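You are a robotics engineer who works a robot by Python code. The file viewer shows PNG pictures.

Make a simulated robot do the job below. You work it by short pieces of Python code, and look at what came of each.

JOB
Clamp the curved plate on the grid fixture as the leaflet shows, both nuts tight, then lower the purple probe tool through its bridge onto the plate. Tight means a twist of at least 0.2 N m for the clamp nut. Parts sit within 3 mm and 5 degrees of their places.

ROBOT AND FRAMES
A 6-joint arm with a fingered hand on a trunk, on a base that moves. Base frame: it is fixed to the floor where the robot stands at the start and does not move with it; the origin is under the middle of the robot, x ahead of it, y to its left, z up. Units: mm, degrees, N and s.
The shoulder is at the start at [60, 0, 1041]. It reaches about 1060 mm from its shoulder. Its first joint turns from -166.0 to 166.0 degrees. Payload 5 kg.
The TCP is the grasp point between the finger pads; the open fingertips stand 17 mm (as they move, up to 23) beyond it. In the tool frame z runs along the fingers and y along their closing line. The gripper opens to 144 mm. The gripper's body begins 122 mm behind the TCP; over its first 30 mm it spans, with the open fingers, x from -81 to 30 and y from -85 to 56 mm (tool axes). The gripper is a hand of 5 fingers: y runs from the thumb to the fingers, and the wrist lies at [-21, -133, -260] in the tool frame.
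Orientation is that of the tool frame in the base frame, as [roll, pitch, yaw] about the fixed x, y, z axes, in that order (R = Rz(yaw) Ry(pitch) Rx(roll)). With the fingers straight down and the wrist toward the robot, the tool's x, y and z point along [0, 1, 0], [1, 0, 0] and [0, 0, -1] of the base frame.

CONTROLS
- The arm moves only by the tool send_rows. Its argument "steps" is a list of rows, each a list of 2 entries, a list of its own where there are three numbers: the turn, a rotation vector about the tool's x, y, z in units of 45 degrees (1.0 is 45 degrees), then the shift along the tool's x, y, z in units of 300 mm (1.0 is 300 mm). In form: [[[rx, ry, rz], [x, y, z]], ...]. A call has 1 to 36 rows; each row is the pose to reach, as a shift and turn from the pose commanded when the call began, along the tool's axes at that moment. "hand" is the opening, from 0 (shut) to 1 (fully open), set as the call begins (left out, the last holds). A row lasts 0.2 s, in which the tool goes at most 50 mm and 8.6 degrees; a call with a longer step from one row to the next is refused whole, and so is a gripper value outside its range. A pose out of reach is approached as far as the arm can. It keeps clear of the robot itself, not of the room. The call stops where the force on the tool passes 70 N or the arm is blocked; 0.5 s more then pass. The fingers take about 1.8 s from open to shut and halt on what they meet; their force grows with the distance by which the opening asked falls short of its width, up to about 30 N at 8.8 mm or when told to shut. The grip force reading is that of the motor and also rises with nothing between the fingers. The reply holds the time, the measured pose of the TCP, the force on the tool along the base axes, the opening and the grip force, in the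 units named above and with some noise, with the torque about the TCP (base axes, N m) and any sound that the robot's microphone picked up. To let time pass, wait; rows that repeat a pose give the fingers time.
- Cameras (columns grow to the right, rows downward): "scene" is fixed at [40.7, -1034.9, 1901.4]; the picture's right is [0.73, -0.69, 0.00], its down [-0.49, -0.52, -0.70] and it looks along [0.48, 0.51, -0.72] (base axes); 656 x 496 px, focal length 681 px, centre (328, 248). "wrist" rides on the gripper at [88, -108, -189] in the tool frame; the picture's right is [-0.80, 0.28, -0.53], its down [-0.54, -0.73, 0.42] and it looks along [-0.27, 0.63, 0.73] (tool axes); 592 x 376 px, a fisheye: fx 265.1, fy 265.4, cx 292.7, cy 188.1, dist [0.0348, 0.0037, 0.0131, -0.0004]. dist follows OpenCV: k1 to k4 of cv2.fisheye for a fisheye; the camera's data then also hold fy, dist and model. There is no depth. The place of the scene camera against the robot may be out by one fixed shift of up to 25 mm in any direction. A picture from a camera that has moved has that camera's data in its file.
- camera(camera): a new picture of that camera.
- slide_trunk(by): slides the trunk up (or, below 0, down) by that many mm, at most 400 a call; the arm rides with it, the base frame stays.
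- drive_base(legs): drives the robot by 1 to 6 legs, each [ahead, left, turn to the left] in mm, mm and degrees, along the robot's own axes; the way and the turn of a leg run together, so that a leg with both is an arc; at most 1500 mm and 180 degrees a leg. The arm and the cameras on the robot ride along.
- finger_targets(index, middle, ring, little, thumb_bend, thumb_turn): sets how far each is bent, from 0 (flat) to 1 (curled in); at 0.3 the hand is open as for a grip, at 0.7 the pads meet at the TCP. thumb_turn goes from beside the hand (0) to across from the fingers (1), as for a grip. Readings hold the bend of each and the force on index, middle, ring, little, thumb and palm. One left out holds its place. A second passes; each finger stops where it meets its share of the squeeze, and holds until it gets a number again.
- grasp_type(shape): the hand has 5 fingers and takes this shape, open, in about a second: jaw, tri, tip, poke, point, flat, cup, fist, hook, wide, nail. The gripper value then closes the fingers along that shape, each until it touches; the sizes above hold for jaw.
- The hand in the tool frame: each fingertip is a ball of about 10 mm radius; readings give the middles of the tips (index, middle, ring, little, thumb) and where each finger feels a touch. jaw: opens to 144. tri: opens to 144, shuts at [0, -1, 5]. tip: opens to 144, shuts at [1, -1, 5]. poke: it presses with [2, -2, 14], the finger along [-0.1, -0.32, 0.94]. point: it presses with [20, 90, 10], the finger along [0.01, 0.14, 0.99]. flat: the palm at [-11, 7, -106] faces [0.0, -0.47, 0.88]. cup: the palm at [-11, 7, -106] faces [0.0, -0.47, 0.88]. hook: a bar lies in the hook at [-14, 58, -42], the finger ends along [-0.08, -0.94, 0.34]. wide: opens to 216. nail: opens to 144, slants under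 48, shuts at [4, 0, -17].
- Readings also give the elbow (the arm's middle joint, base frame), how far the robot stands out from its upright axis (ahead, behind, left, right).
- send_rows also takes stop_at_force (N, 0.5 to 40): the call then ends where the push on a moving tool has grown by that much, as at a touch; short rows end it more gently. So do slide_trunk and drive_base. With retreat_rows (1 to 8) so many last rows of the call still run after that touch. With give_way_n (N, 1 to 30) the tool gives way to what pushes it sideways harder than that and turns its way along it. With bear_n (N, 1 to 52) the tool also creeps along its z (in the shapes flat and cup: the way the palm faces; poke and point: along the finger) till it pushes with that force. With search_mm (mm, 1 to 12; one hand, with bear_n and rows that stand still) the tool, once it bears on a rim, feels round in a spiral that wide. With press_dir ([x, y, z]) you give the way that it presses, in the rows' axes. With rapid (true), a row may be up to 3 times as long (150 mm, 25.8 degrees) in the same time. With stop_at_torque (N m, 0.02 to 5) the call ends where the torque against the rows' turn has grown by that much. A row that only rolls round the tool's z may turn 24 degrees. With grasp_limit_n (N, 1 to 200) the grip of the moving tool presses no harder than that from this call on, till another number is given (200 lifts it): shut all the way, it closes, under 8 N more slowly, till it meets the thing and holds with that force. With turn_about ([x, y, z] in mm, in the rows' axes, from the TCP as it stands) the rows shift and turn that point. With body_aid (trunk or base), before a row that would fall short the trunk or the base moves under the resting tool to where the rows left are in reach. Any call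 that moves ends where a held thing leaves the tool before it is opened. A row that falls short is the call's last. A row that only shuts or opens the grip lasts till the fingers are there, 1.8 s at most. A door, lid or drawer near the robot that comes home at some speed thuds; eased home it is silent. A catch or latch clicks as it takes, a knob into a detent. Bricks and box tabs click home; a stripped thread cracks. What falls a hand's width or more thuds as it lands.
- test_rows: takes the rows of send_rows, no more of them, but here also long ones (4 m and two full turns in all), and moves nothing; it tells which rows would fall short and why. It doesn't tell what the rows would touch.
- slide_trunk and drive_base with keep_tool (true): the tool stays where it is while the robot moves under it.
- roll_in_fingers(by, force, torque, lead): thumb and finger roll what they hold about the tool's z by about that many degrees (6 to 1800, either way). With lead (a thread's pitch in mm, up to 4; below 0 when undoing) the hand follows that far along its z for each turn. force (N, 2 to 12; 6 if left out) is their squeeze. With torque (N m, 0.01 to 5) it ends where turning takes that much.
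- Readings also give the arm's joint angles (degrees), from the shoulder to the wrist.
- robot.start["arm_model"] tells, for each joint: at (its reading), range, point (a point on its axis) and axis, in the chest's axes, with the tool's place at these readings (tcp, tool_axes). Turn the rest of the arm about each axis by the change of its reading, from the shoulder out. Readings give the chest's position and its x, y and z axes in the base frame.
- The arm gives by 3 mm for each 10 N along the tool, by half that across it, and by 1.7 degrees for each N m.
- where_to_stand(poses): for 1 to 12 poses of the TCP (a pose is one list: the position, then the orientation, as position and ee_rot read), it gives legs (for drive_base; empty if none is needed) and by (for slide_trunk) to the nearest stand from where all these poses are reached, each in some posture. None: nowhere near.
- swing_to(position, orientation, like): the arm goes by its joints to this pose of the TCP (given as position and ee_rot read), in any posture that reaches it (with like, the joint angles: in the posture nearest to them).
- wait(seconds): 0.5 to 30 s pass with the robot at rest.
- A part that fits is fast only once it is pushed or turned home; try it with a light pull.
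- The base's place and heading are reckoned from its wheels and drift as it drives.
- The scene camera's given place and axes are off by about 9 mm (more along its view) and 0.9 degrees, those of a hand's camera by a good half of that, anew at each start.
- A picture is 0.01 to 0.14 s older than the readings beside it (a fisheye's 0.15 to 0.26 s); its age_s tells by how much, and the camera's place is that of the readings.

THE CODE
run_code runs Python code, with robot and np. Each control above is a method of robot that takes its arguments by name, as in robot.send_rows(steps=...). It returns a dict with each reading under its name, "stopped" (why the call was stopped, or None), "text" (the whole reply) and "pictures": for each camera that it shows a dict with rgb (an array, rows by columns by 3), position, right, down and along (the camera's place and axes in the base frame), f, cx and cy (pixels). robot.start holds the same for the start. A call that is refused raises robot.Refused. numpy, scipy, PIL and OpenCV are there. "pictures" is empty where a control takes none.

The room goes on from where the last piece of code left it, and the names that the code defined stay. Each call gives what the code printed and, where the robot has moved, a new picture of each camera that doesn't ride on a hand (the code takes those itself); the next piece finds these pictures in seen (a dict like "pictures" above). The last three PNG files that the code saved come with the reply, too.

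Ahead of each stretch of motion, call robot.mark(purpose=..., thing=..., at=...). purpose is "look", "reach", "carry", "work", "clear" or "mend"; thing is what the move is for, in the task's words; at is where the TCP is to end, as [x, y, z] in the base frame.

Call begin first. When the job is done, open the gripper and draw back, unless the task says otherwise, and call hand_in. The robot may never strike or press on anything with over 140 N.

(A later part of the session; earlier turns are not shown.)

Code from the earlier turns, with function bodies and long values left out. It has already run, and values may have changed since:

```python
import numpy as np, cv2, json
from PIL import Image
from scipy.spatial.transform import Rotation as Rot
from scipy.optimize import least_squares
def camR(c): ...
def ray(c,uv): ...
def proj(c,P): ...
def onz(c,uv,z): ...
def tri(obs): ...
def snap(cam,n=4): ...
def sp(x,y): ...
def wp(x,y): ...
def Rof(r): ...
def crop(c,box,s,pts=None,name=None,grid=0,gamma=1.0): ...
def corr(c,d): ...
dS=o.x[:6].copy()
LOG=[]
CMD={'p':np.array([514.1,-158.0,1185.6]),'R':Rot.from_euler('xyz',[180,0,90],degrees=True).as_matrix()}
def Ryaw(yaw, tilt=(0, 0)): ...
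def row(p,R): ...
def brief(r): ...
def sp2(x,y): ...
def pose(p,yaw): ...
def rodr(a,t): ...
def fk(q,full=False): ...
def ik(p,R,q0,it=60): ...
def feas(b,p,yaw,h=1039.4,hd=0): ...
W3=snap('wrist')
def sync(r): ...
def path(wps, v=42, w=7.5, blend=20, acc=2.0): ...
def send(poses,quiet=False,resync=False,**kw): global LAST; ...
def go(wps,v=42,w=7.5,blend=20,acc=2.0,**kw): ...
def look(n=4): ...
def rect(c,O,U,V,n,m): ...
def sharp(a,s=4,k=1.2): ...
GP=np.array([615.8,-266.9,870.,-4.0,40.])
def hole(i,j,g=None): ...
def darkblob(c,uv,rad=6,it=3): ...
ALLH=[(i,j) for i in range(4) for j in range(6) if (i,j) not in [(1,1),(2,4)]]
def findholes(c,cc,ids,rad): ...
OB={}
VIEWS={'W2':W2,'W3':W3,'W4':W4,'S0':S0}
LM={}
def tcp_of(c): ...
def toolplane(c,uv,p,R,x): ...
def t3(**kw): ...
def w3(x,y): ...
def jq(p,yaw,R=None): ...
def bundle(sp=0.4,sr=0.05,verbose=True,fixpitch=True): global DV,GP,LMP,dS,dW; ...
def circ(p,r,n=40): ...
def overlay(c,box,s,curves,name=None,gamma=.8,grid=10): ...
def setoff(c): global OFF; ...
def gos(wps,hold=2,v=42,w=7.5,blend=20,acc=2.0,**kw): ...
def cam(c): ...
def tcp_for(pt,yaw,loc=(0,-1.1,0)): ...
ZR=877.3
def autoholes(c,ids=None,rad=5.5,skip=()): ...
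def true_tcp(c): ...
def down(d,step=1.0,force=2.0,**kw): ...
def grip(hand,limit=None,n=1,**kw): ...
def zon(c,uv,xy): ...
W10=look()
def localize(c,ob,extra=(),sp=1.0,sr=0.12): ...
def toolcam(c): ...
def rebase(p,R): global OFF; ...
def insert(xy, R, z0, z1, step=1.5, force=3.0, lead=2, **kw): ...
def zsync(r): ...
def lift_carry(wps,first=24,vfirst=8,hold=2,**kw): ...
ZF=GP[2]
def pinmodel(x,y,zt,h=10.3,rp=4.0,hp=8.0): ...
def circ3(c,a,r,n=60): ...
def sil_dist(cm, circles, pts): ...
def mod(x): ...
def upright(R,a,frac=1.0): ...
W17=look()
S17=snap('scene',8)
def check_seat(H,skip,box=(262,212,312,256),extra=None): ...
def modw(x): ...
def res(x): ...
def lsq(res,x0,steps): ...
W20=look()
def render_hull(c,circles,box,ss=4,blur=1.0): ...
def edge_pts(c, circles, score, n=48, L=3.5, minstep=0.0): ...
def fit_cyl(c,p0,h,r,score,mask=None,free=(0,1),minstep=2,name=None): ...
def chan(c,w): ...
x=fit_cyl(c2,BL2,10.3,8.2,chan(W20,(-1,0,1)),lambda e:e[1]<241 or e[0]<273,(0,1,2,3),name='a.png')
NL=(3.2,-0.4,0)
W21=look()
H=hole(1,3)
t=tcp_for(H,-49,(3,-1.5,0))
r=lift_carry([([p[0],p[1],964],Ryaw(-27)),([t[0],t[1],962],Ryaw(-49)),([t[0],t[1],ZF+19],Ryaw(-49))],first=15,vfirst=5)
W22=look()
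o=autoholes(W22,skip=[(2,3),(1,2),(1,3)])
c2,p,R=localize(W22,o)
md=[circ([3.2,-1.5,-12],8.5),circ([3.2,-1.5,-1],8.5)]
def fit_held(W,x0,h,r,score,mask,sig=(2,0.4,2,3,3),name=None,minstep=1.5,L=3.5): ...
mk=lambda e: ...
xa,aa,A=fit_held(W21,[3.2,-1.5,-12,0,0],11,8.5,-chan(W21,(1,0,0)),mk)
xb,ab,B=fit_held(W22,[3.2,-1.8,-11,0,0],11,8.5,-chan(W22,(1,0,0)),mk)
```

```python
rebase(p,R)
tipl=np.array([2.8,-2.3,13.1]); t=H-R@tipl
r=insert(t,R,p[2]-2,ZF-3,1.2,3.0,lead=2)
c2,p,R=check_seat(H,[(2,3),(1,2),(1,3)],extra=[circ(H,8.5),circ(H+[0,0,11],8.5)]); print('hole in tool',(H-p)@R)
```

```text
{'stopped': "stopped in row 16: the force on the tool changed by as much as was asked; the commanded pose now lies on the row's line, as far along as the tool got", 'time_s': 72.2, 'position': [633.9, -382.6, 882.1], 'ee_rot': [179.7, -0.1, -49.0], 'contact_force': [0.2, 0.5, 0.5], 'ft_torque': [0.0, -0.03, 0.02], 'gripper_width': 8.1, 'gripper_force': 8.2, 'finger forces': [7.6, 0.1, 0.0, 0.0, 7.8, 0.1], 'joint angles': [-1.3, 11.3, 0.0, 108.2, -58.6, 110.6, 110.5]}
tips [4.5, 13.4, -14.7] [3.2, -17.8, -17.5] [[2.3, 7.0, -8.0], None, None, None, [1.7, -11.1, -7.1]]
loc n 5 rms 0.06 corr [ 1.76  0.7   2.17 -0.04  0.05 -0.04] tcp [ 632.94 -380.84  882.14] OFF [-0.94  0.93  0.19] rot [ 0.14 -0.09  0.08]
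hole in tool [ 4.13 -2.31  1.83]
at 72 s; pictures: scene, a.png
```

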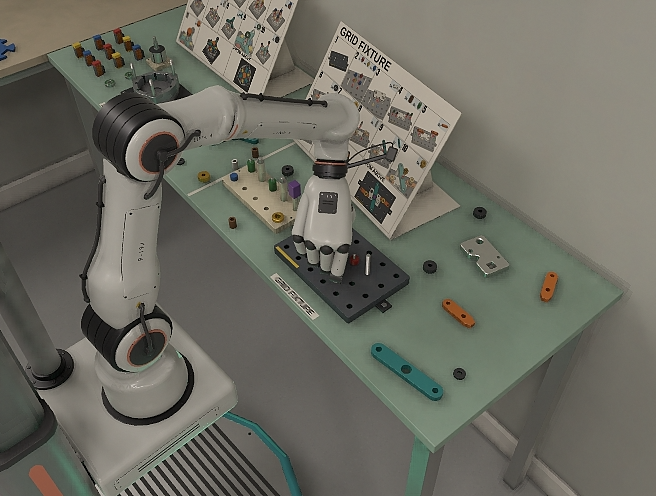

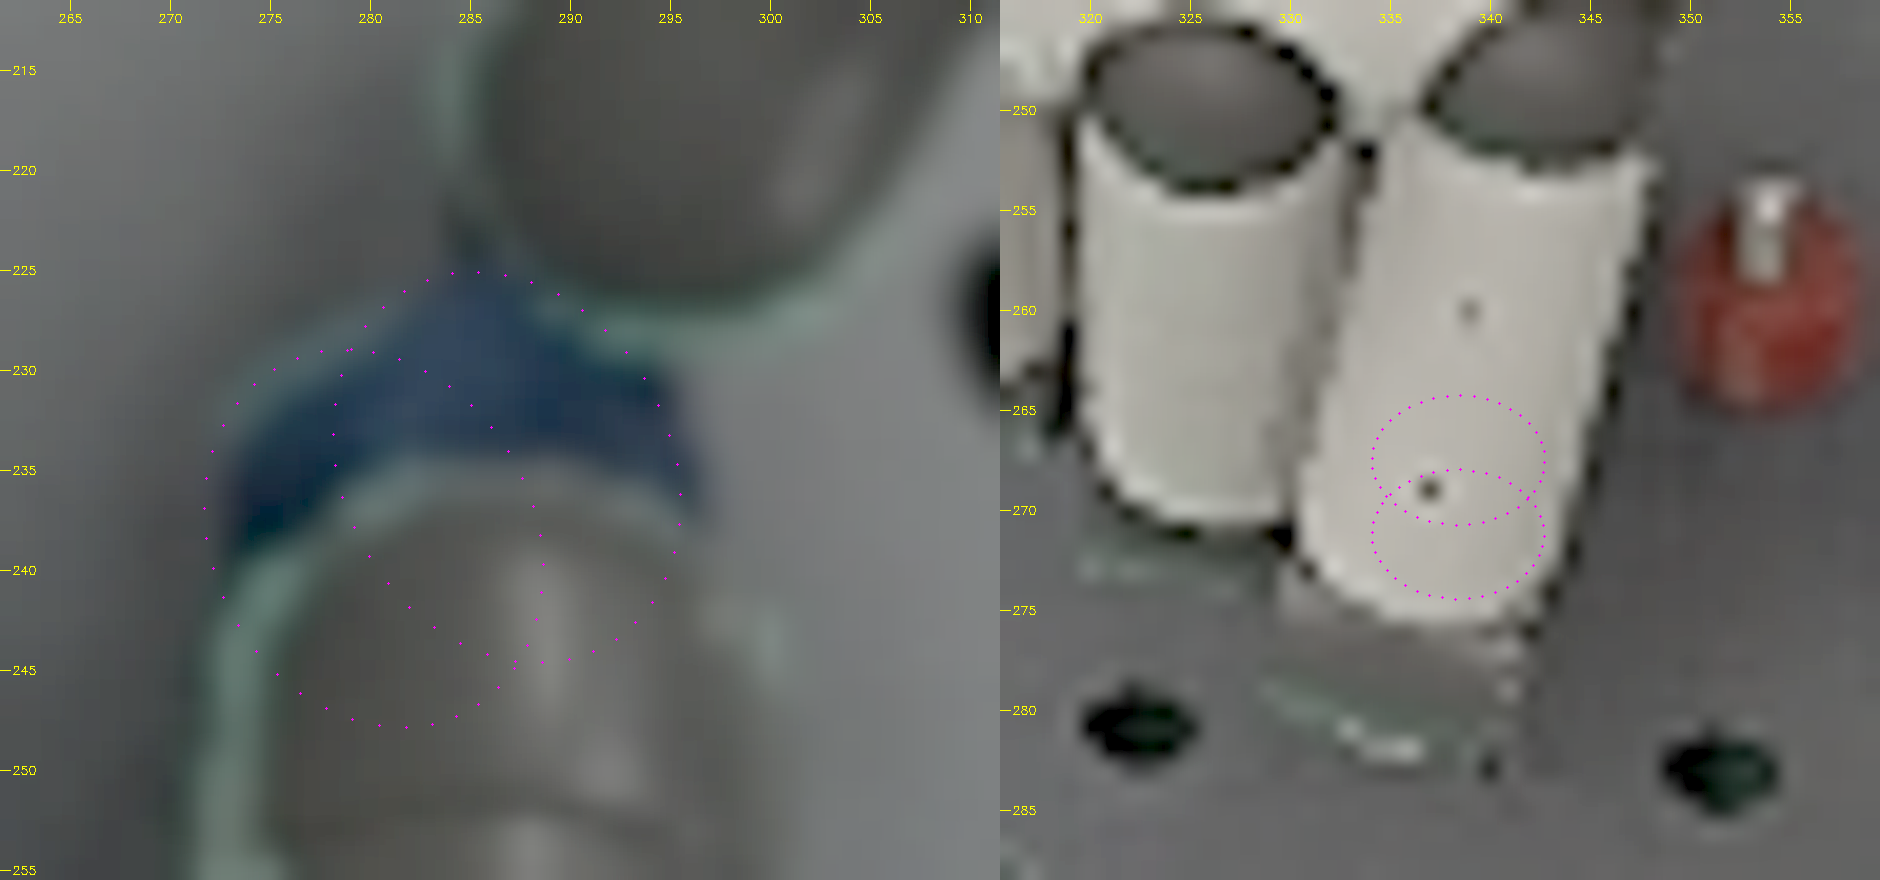

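```python
def autoholes(c,ids=None,skip=(),tol=0.8):
    cc=cam(c); ids=[h for h in (ids or ALLH) if h not in skip]; sh=np.zeros(2); out={}
    for ps in range(3):
        out={}
        for h in ids:
            u=proj(cc,hole(*h))[0]; d=np.linalg.norm(hole(*h)-cc['position']); rr=max(4.5,265*4.6/d+2.5)
            v=darkblob(c,u,rr,4)
            if v is not None and np.linalg.norm(v-u)<(6 if ps==0 else tol*1.6 if ps==1 else tol): out[h]=v
        if len(out)<3 or ps==2: break
        P=np.array([hole(*h) for h in out]); U=np.array(list(out.values())); c0=cam(c)
        o_=least_squares(lambda x:np.r_[((proj(corr(c0,x),P)-U)/0.2).ravel(),x[:3]/1.2,x[3:]/.12],np.zeros(6),loss='cauchy',f_scale=2); cc=corr(c0,o_.x)
    return out
FILLED=[(2,3),(1,2),(1,3)]
pk,Rk=p.copy(),R.copy()
o=autoholes(W17,skip=FILLED); c17,p17,R17=localize(W17,o)
for n,uv,x in [('little DIP',(324.5,241),-62),('little PIP',(336.5,251.5),-66),('thumb IP',(303,245),-9)]:
    print(n,toolplane(corr(S17,dS),[uv],p17,R17,x))
rebase(pk,Rk); p=pk
robot.mark(purpose='clear',thing='blue rest pad',at=[633,-381,960])
r=grip(0.18)
BL1=np.array([660.0,-13.9,ZR])
robot.mark(purpose='reach',thing='second blue rest pad',at=[657,-14,876])
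t=tcp_for(BL1,-4,NL)
r=gos([([p[0],p[1],960],Rk),([t[0],t[1],958],Ryaw(-4)),([t[0],t[1],890],Ryaw(-4))],blend=25,hold=2)
W23=look()
o=autoholes(W23,skip=FILLED); c2,p,R=localize(W23,o)
x=fit_cyl(c2,BL1,11,8.5,-chan(W23,(1,0,0)),lambda e:e[1]<241 or e[0]<271,(0,1),name='a.png'); print('in tool',(np.r_[x[:2],ZR]-p)@R)
crop(W23,(150,20,400,376),3,list(o.values()),'b.png',10,.6);
```

```text
loc n 10 rms 0.07 corr [ 0.53 -0.02 -0.16  0.01 -0.   -0.15] tcp [ 638.21 -345.51  896.01] OFF [ 4.33 36.26 14.06] rot [ -1.03 -15.34 -94.51]
little DIP [[-62.   -14.69 -79.21]]
little PIP [[-66.    10.62 -61.84]]
thumb IP [[ -9.   -49.14 -25.19]]
{'stopped': None, 'time_s': 73.9, 'position': [633.7, -381.2, 882.1], 'ee_rot': [179.7, -0.1, -49.0], 'contact_force': [-0.5, 0.1, 0.6], 'ft_torque': [0.0, 0.02, 0.01], 'gripper_width': 26.5, 'gripper_force': 0.2, 'finger forces': [0.1, 0.1, 0.0, 0.1, 0.0, 0.0], 'joint angles': [-1.4, 11.3, 0.0, 108.2, -58.6, 110.6, 110.6]}
tips [3.2, 24.3, -14.9] [3.1, -25.4, -17.4]
{'stopped': None, 'time_s': 77.6, 'position': [657.9, -13.5, 888.7], 'ee_rot': [179.9, -0.1, -4.1], 'contact_force': [-0.9, 0.3, 0.2], 'ft_torque': [0.04, 0.01, -0.01], 'gripper_width': 26.7, 'gripper_force': 0.0, 'finger forces': [0.0, 0.0, 0.0, 0.0, 0.0, 0.1], 'joint angles': [-44.9, 24.9, 0.0, 88.1, -63.2, 118.1, 103.2]}
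loc n 14 rms 0.07 corr [-1.02  1.06 -2.14  0.09 -0.03 -0.01] tcp [658.49 -11.57 889.64] OFF [ 1.71  2.5  -0.36] rot [-0.05  0.28  0.17]
cyl [659.51 -13.34  11.     8.5 ] n 30 rms px 0.23
in tool [ 1.09  1.68 12.35]
at 78 s; pictures: scene, a.png, b.png
```

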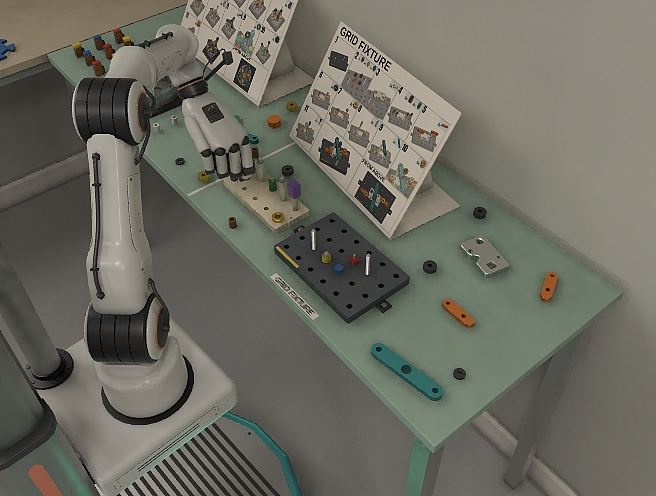

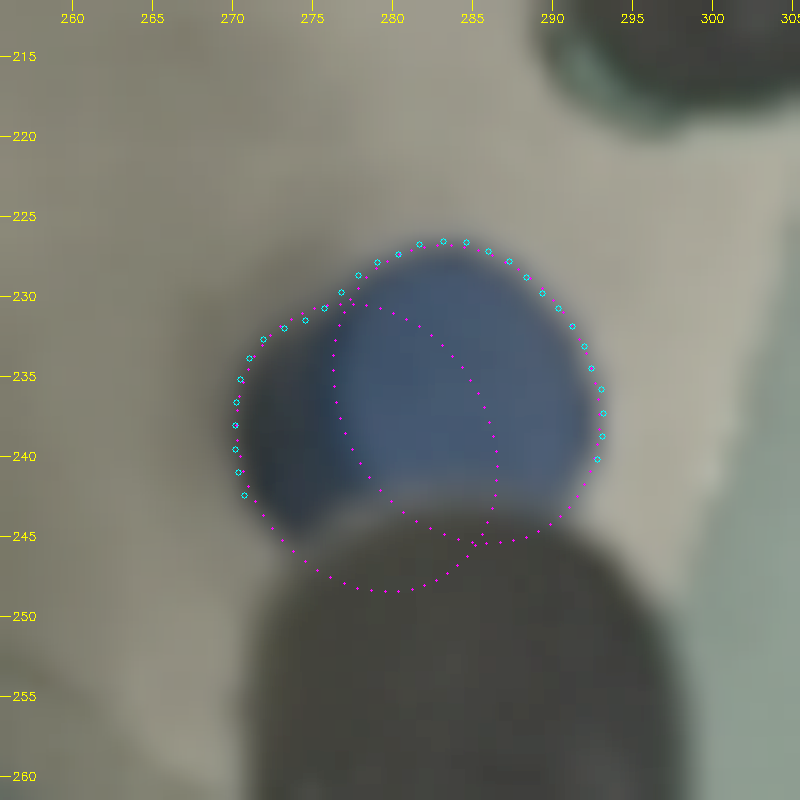

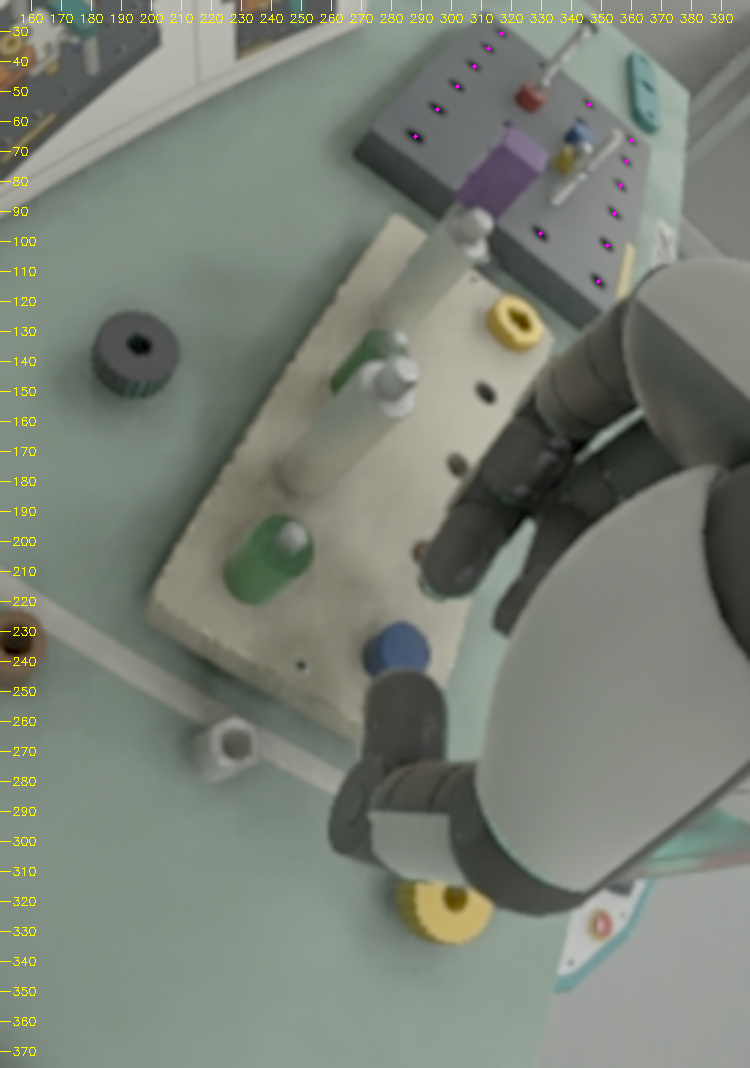

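```python
rebase(p,R); NL=(2.8,-1.0,0)
t=np.r_[x[:2],ZR]-R@np.array(NL)
r=gos([([t[0],t[1],882],R),([t[0],t[1],875],R)],v=5,blend=2,acc=1,hold=0,stop_at_force=4)
r=grip(0,15); print(r.get('touch'))
W24=look()
H=hole(2,2)
if r['gripper_width']>6:
    robot.mark(purpose='carry',thing='second blue rest pad',at=[float(v) for v in H+[0,0,1]])
    p=CMD['p'].copy(); t=tcp_for(H,-34,(2.8,-2,0))
    r=lift_carry([([p[0],p[1],964],Ryaw(-4)),([p[0]-8,-200,964],Ryaw(-22)),([t[0],t[1],962],Ryaw(-34)),([t[0],t[1],ZF+19],Ryaw(-34))],first=15,vfirst=5)
    W25=look()
    o=autoholes(W25,skip=FILLED+[(2,2)]); c2,p,R=localize(W25,o); print('hole in tool',(H-p)@R)
    xa,aa,A=fit_held(W24,[2.8,-1.5,-13,0,0],11,8.5,-chan(W24,(1,0,0)),mk)
    xb,ab,B=fit_held(W25,[2.8,-1.8,-11,0,0],11,8.5,-chan(W25,(1,0,0)),mk)
    Image.fromarray(np.hstack([A,B])).save('a.png'); print('tip',xb[:3]+23*ab)
    crop(W25,(150,120,400,376),4,list(o.values()),'b.png',10,.6);
```

```text
{'stopped': None, 'time_s': 79.1, 'position': [657.8, -17.2, 875.2], 'ee_rot': [179.9, -0.1, -4.1], 'contact_force': [0.1, 1.0, 0.1], 'ft_torque': [-0.01, 0.02, 0.01], 'gripper_width': 26.7, 'gripper_force': 0.1, 'finger forces': [0.1, 0.0, 0.0, 0.1, 0.1, 0.0], 'joint angles': [-44.8, 25.2, 0.0, 89.7, -61.7, 115.4, 105.2]}
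{'stopped': None, 'time_s': 80.4, 'position': [657.5, -17.4, 875.7], 'ee_rot': [179.9, -0.1, -4.1], 'contact_force': [0.6, -0.4, 1.4], 'ft_torque': [0.06, -0.01, -0.02], 'gripper_width': 11.1, 'gripper_force': 7.4, 'finger forces': [4.6, 0.0, 0.0, 0.0, 4.3, 0.0], 'joint angles': [-44.8, 25.2, 0.0, 89.7, -61.8, 115.5, 105.2]}
tips [3.8, 13.7, -16.0] [3.1, -18.8, -17.2]
[[2.5, 7.0, -9.8], None, None, None, [1.3, -10.4, -8.6]]
{'stopped': None, 'time_s': 84.5, 'position': [680.0, -347.7, 897.2], 'ee_rot': [-180.0, 0.0, -33.9], 'contact_force': [-0.1, -0.8, -0.3], 'ft_torque': [0.0, 0.0, 0.01], 'gripper_width': 8.0, 'gripper_force': 6.9, 'finger forces': [7.2, 0.0, 0.0, 0.0, 7.4, 0.0], 'joint angles': [-7.3, 12.8, 0.0, 103.6, -62.0, 109.2, 102.5]}
tips [3.6, 13.7, -14.5] [4.7, -19.1, -17.0] [[1.0, 6.5, -7.7], None, None, None, [1.4, -12.0, -8.2]]
loc n 10 rms 0.07 corr [-0.81 -1.09  1.96  0.02  0.04 -0.05] tcp [ 677.31 -347.    897.26] OFF [ 0.61 -1.51 -2.04] rot [-0.03 -0.08 -0.27]
hole in tool [ 1.48 -2.92 16.96]
held [  1.01  -1.82 -11.57   2.8   -1.5 ] n 21 rms 0.34
held [  2.18  -2.03 -10.39  -0.14   1.75] n 23 rms 0.25
tip [ 2.89 -1.98 12.6 ]
at 85 s; pictures: scene, a.png, b.png
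```

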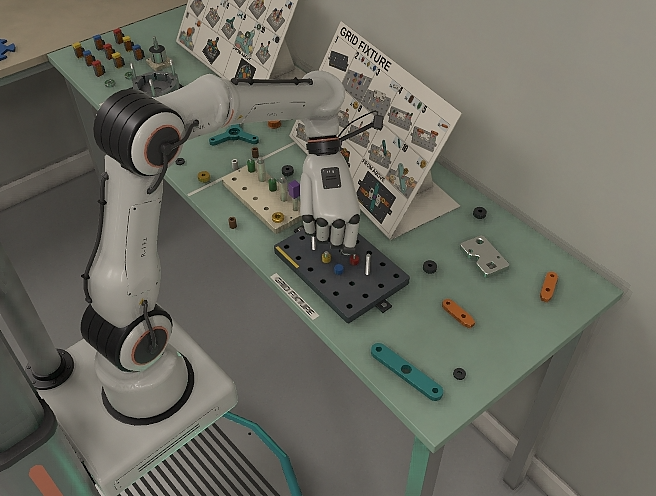

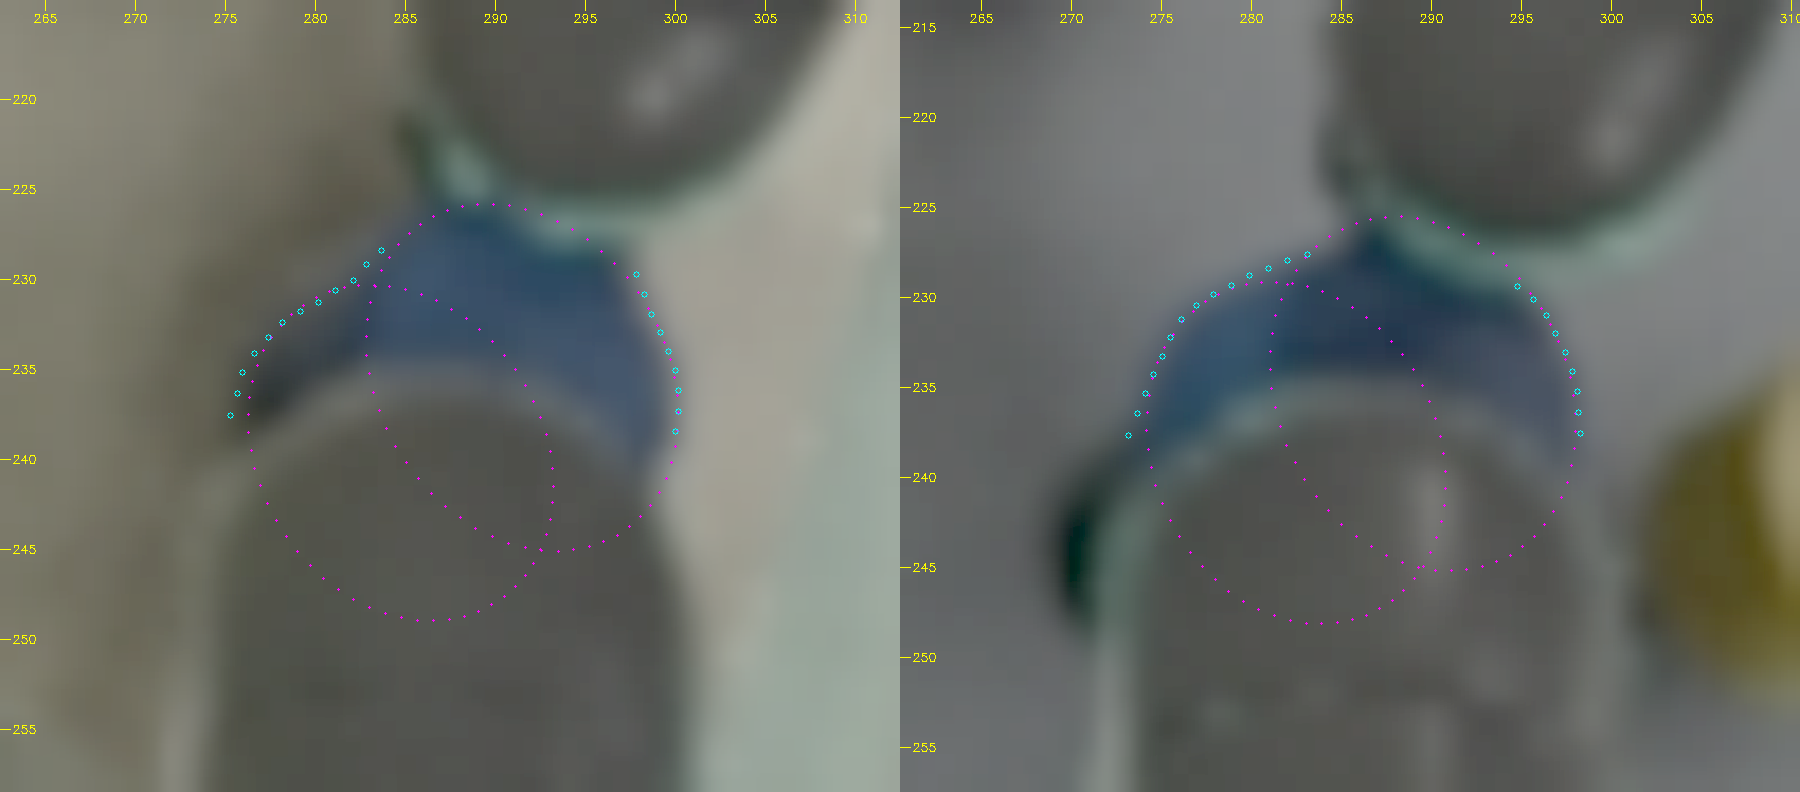

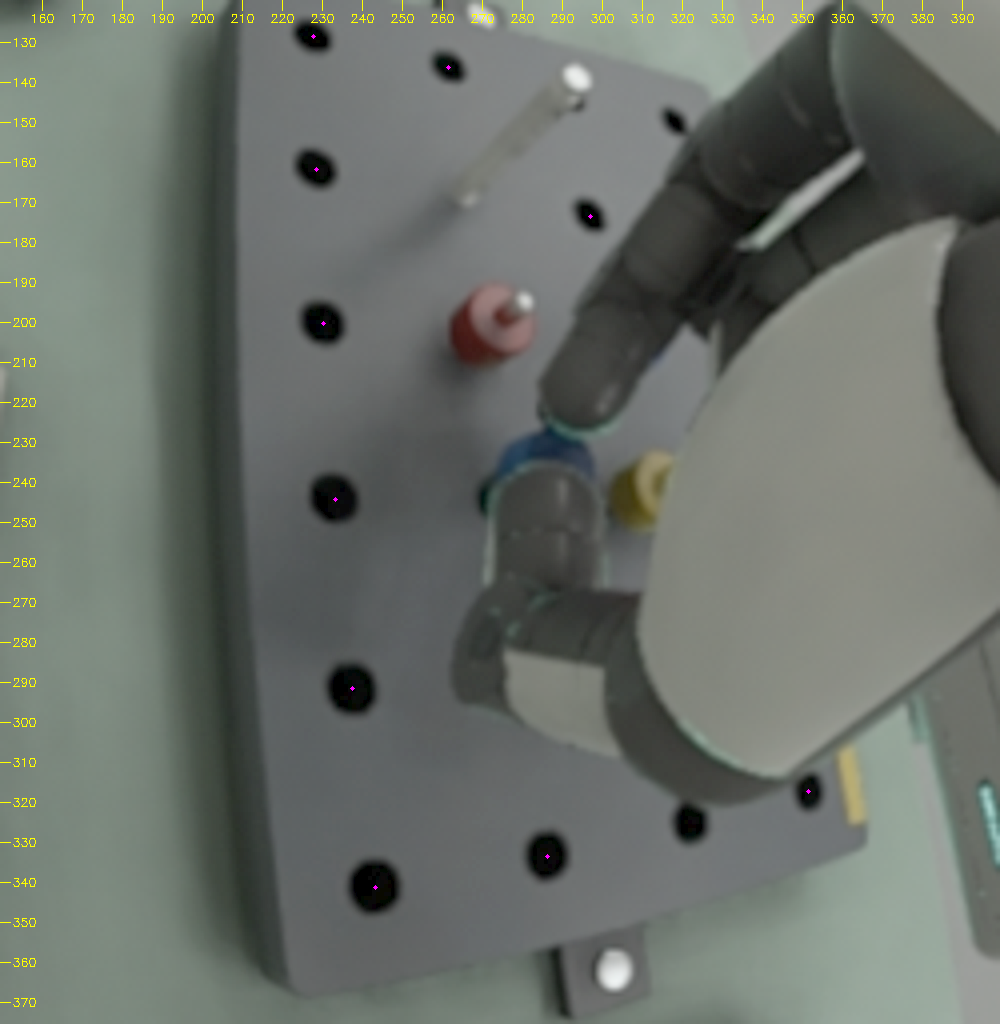

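```python
rebase(p,R)
tipl=np.array([2.2,-2.1,12.6]); t=H-R@tipl
r=insert(t,R,p[2]-2,ZF-3,1.2,3.0,lead=2)
FILLED.append((2,2))
c2,p,R=check_seat(H,FILLED,extra=[circ(H,8.5),circ(H+[0,0,11],8.5)]); print('hole in tool',(H-p)@R)
```

```text
{'stopped': "stopped in row 17: the force on the tool changed by as much as was asked; the commanded pose now lies on the row's line, as far along as the tool got", 'time_s': 88.6, 'position': [677.4, -348.2, 881.3], 'ee_rot': [-180.0, 0.0, -33.9], 'contact_force': [0.5, 1.0, 0.2], 'ft_torque': [-0.02, 0.01, 0.06], 'gripper_width': 8.6, 'gripper_force': 8.6, 'finger forces': [7.7, 0.0, 0.0, 0.0, 8.9, 0.0], 'joint angles': [-7.3, 13.7, 0.0, 105.0, -60.7, 106.4, 104.9]}
tips [3.6, 13.7, -14.5] [4.3, -18.1, -17.0] [[2.8, 6.4, -8.8], None, None, None, [2.1, -11.3, -7.2]]
loc n 11 rms 0.13 corr [-0.42 -0.76  1.68 -0.01  0.09 -0.02] tcp [ 676.31 -346.79  880.28] OFF [-0.85 -0.87 -0.96] rot [ 0.07  0.01 -0.01]
hole in tool [ 2.41 -3.29 -0.02]
at 89 s; pictures: scene, a.png
```

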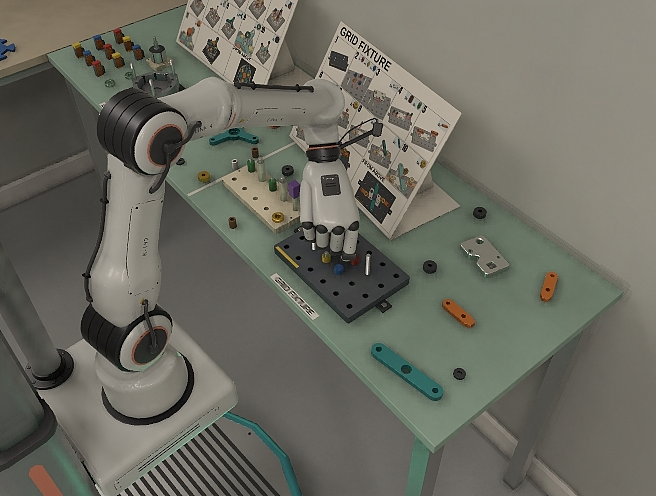

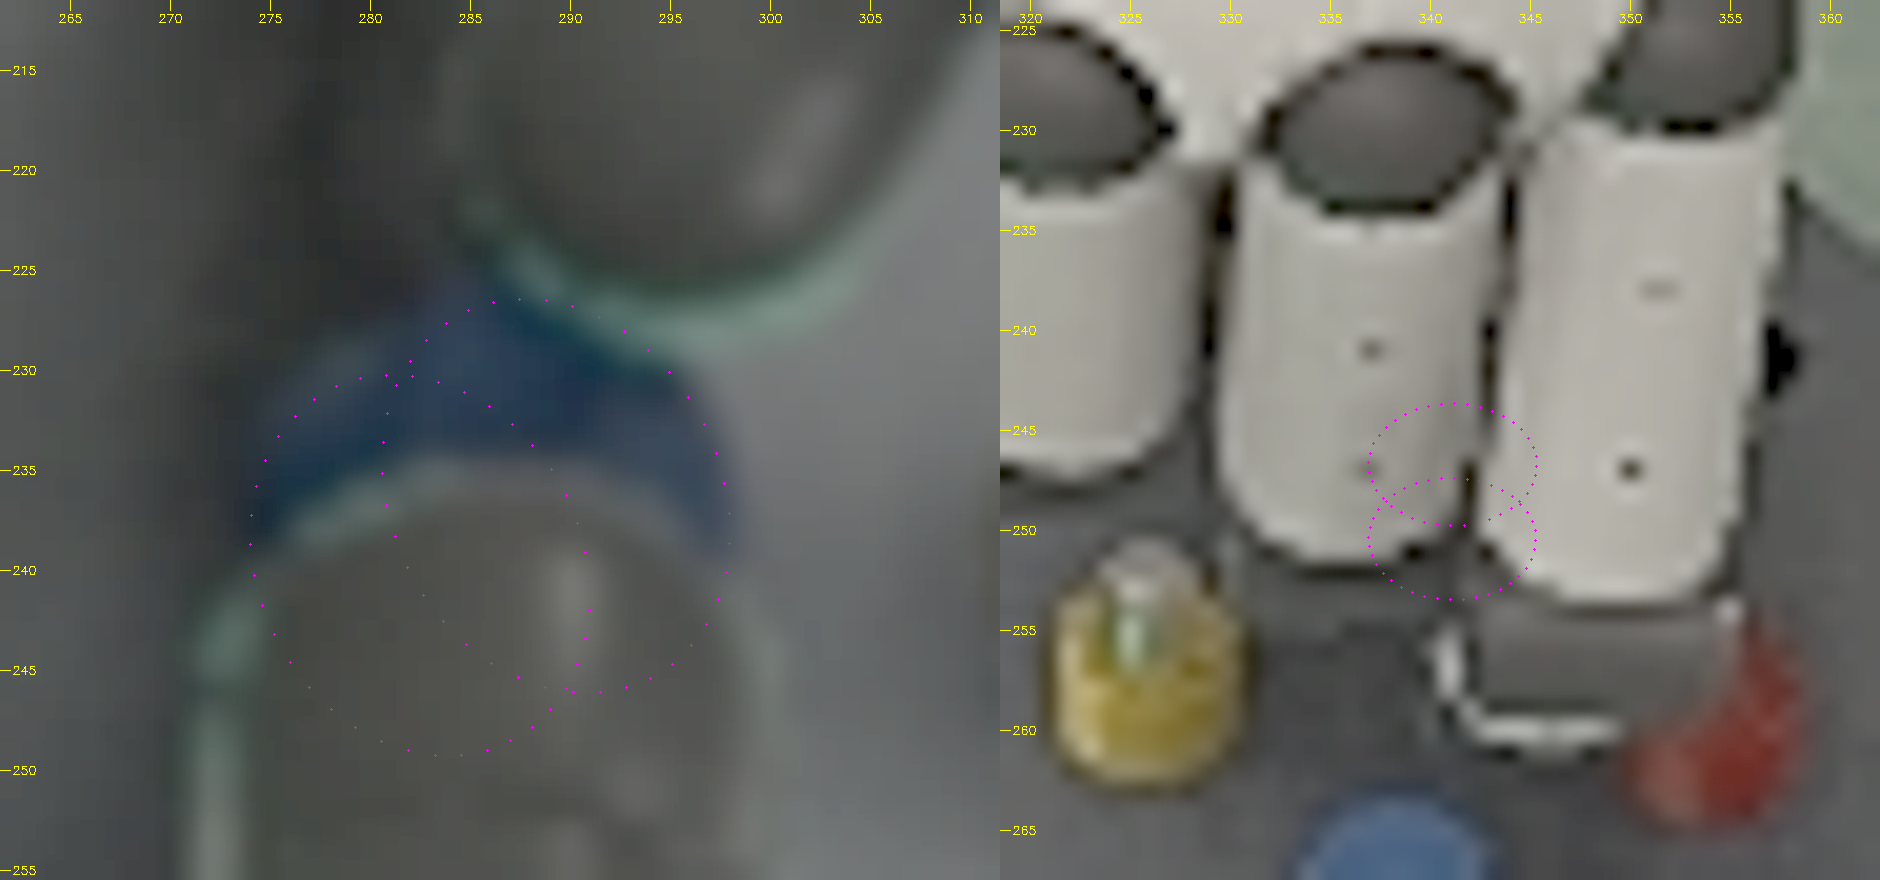

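```python
pk,Rk=p.copy(),R.copy()
for nm,W,sk in [('W20',W20,[(2,3),(1,2)]),('W22',W22,FILLED[:3]),('W25',W25,FILLED)]:
    VIEWS[nm]=W; OB[nm]=autoholes(W,skip=sk)
LM['bn2']={'W3':darkblob(W3,w3(759,733),3.2),'W10':darkblob(W10,(124.5,171.3),6),'S0':np.array(sp(1000,621))}
LM['bn3']={'W3':np.array(w3(826,488)),'S0':np.array(sp(1199,404))}
print(LM['bn2'])
C=bundle(sp=1.0,sr=0.07); ZF=GP[2]
def topview(c,cx,cy,z,hx,hy,s=8,gamma=.75,marks=(),step=10):
    # picture: up = +x, left = +y
    a=rect(c,np.array([cx+hx,cy+hy,z]),np.array([0,-2.*hy,0]),np.array([-2.*hx,0,0]),int(2*hy*s),int(2*hx*s))
    a=np.ascontiguousarray((255*(a/255.)**gamma).astype(np.uint8))
    for y in range(int(np.ceil((cy-hy)/step))*step,int(cy+hy),step):
        X=int((cy+hy-y)*s); cv2.line(a,(X,0),(X,8),(255,255,0),1); cv2.putText(a,str(y),(X-18,20),0,.38,(255,255,0),1)
    for x in range(int(np.ceil((cx-hx)/step))*step,int(cx+hx),step):
        Y=int((cx+hx-x)*s); cv2.line(a,(0,Y),(8,Y),(255,255,0),1); cv2.putText(a,str(x),(10,Y+4),0,.38,(255,255,0),1)
    for m in marks:
        for q in np.atleast_2d(m): cv2.circle(a,(int(round((cy+hy-q[1])*s)),int(round((cx+hx-q[0])*s))),1,(255,0,255),-1)
    return a
pl=onz(C['S0'],sp(1220,575),871)[0]; print(pl)
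Image.fromarray(np.hstack([topview(C['S0'],900,-540,871,60,60),topview(C['W3'],900,-540,871,60,60)])).save('a.png')
```

```text
{'W3': array([252.95, 243.68]), 'W10': array([124.7 , 171.46]), 'S0': array([429.5 , 264.75])}
dW [ 5.01  3.88  0.68 -0.3   0.29 -0.53] +- [0.84 0.9  1.53 0.09 0.08 0.12]
dS [-16.38  10.67   1.68  -0.9   -0.81  -0.09]
GP [ 606.24 -259.6   880.62   -3.96   40.  ] +- [0.73 0.68 1.71 0.16 0.01]
W3 22 rms 0.05 [-1.12 -1.15  0.83 -0.08 -0.01  0.05]
W4 6 rms 0.05 [ 0.69 -0.03  1.2   0.06 -0.13  0.07]
S0 20 rms 0.07 None
W6 20 rms 0.06 [ 0.5  -0.31 -0.23  0.   -0.02 -0.01]
W7 17 rms 0.04 [ 0.54  1.16  0.08 -0.04  0.02  0.05]
W10 14 rms 0.05 [ 0.02  0.65 -0.13  0.    0.01  0.03]
W16 11 rms 0.06 [ 0.3  -0.35 -0.68 -0.01  0.   -0.01]
W20 19 rms 0.10 [-1.84  0.08 -0.54  0.02 -0.02 -0.04]
W22 13 rms 0.05 [ 0.38 -1.23  0.35  0.05 -0.   -0.03]
W25 10 rms 0.07 [-0.5  -0.56  1.43  0.    0.01 -0.01]
bnut [770.72 -69.1  876.48] 0.10
scr1 [684.85   1.09 877.64] 0.17
scr2 [ 670.98 -198.38  878.18] 0.04
blue1 [659.63 -13.54 887.23] 0.03
red [656.87 -55.52 888.18] 0.22
yellow [654.25 -96.79 887.88] 0.18
blue2 [ 650.9  -138.86  888.06] 0.02
bush [ 647.81 -181.18  885.29] 0.23
green1 [707.59 -16.7  900.49] 0.20
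green2 [ 701.72 -100.66  900.71] 0.18
post1 [704.39 -58.58 929.05] 0.21
post2 [ 698.69 -142.4   930.1 ] 0.03
bn2 [ 784.63 -492.21  876.98] 0.17
bn3 [ 979.26 -461.92  878.23] 0.07
tip res [0.21 0.59]
tip res [0.64 0.97]
[ 894.25 -544.75  871.  ]
at 89 s; pictures: a.png
```

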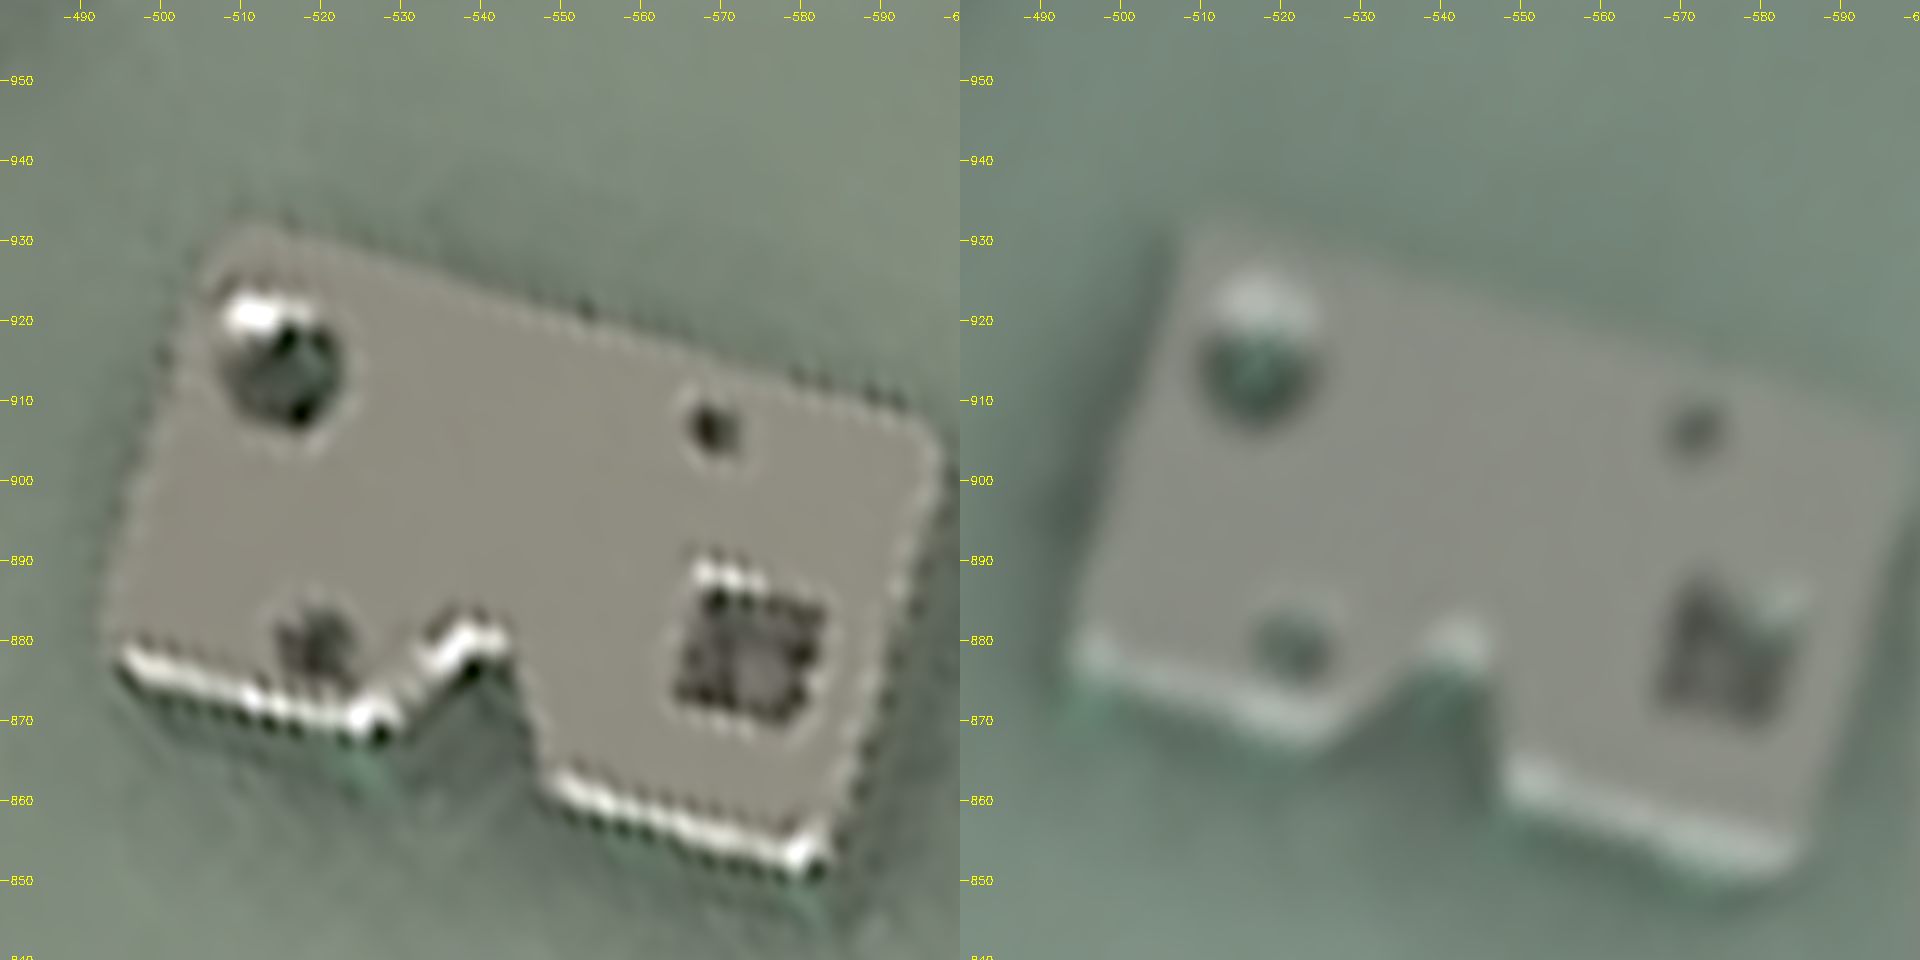

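```python
for l in LOG[-12:]: print(l['gripper_width'],l['bend'],l['fingertips'][3])
rebase(pk,Rk); p=pk
robot.mark(purpose='clear',thing='second blue rest pad',at=[676,-347,960])
r=grip(0.18)
robot.mark(purpose='reach',thing='curved plate',at=[897,-545,860])
print(jq([897,-545,925],73))
r=gos([([p[0],p[1],960],Rk),([790,-500,962],Ryaw(35)),([897,-545,925],Ryaw(73))],blend=25,hold=2)
r=grip(0.37); print(r['bend'],r['fingertips'])
W26=look()
crop(W26,(0,0,592,376),3,None,'w.png',20,0.8);
```

```text
27.2 [0.72, 0.93, 0.96, 0.96, 0.48, 1.0] [-52.0, -10.8, -87.9]
28.8 [0.71, 0.93, 0.95, 0.96, 0.49, 1.0] [-52.0, -10.8, -87.9]
26.5 [0.72, 0.93, 0.95, 0.96, 0.48, 1.0] [-52.0, -10.8, -87.9]
9.7 [0.74, 0.99, 1.0, 1.0, 0.51, 1.0] [-51.2, -9.5, -97.5]
8.0 [0.74, 1.0, 1.0, 1.0, 0.51, 1.0] [-51.7, -8.2, -100.3]
8.1 [0.74, 1.0, 1.0, 1.0, 0.51, 1.0] [-51.7, -8.2, -100.3]
26.5 [0.72, 0.93, 0.95, 0.96, 0.48, 1.0] [-51.0, -10.7, -87.7]
26.7 [0.72, 0.93, 0.95, 0.96, 0.48, 1.0] [-51.0, -10.7, -87.7]
26.7 [0.72, 0.93, 0.95, 0.96, 0.48, 1.0] [-51.0, -10.7, -87.7]
11.1 [0.74, 0.95, 0.97, 0.98, 0.5, 1.0] [-52.4, -11.5, -92.7]
8.0 [0.74, 1.0, 1.0, 1.0, 0.51, 1.0] [-53.1, -6.4, -99.9]
8.6 [0.74, 1.0, 1.0, 1.0, 0.51, 1.0] [-53.1, -6.4, -99.9]
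{'stopped': None, 'time_s': 90.1, 'position': [677.4, -348.5, 881.3], 'ee_rot': [-180.0, 0.0, -33.9], 'contact_force': [0.0, -0.2, -0.3], 'ft_torque': [-0.03, 0.0, 0.0], 'gripper_width': 26.2, 'gripper_force': 0.1, 'finger forces': [0.0, 0.0, 0.0, 0.0, 0.0, 0.1], 'joint angles': [-7.3, 13.7, 0.0, 105.0, -60.7, 106.4, 104.9]}
tips [2.5, 24.0, -14.5] [2.1, -24.3, -17.2]
(array([ 24.27,  23.4 ,  85.44,  -2.71,  40.23, -22.52]), np.float64(0.0))
{'stopped': None, 'time_s': 94.4, 'position': [897.0, -550.1, 925.3], 'ee_rot': [-179.8, 0.2, 72.8], 'contact_force': [-0.2, -0.3, -0.6], 'ft_torque': [-0.01, 0.02, 0.0], 'gripper_width': 26.5, 'gripper_force': 0.1, 'finger forces': [0.0, 0.0, 0.0, 0.0, 0.0, 0.0], 'joint angles': [24.5, 23.5, 0.0, 84.7, -3.4, 41.1, -22.5]}
{'stopped': None, 'time_s': 95.3, 'position': [897.0, -550.0, 925.2], 'ee_rot': [-179.8, 0.1, 72.7], 'contact_force': [-0.1, 0.7, 0.5], 'ft_torque': [-0.02, 0.01, -0.01], 'gripper_width': 53.3, 'gripper_force': 0.0, 'finger forces': [0.0, 0.0, 0.0, 0.0, 0.0, 0.0], 'joint angles': [24.6, 23.5, 0.0, 84.8, -3.2, 40.9, -22.4]}
tips [0.8, 36.9, -11.3] [1.2, -37.4, -12.9]
[0.62, 0.93, 0.95, 0.96, 0.47, 1.0] [[0.8, 36.9, -11.3], [-13.5, -4.8, -67.6], [-34.6, -8.8, -77.2], [-50.0, -11.9, -87.9], [1.2, -37.4, -12.9]]
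at 95 s; pictures: scene, w.png
```

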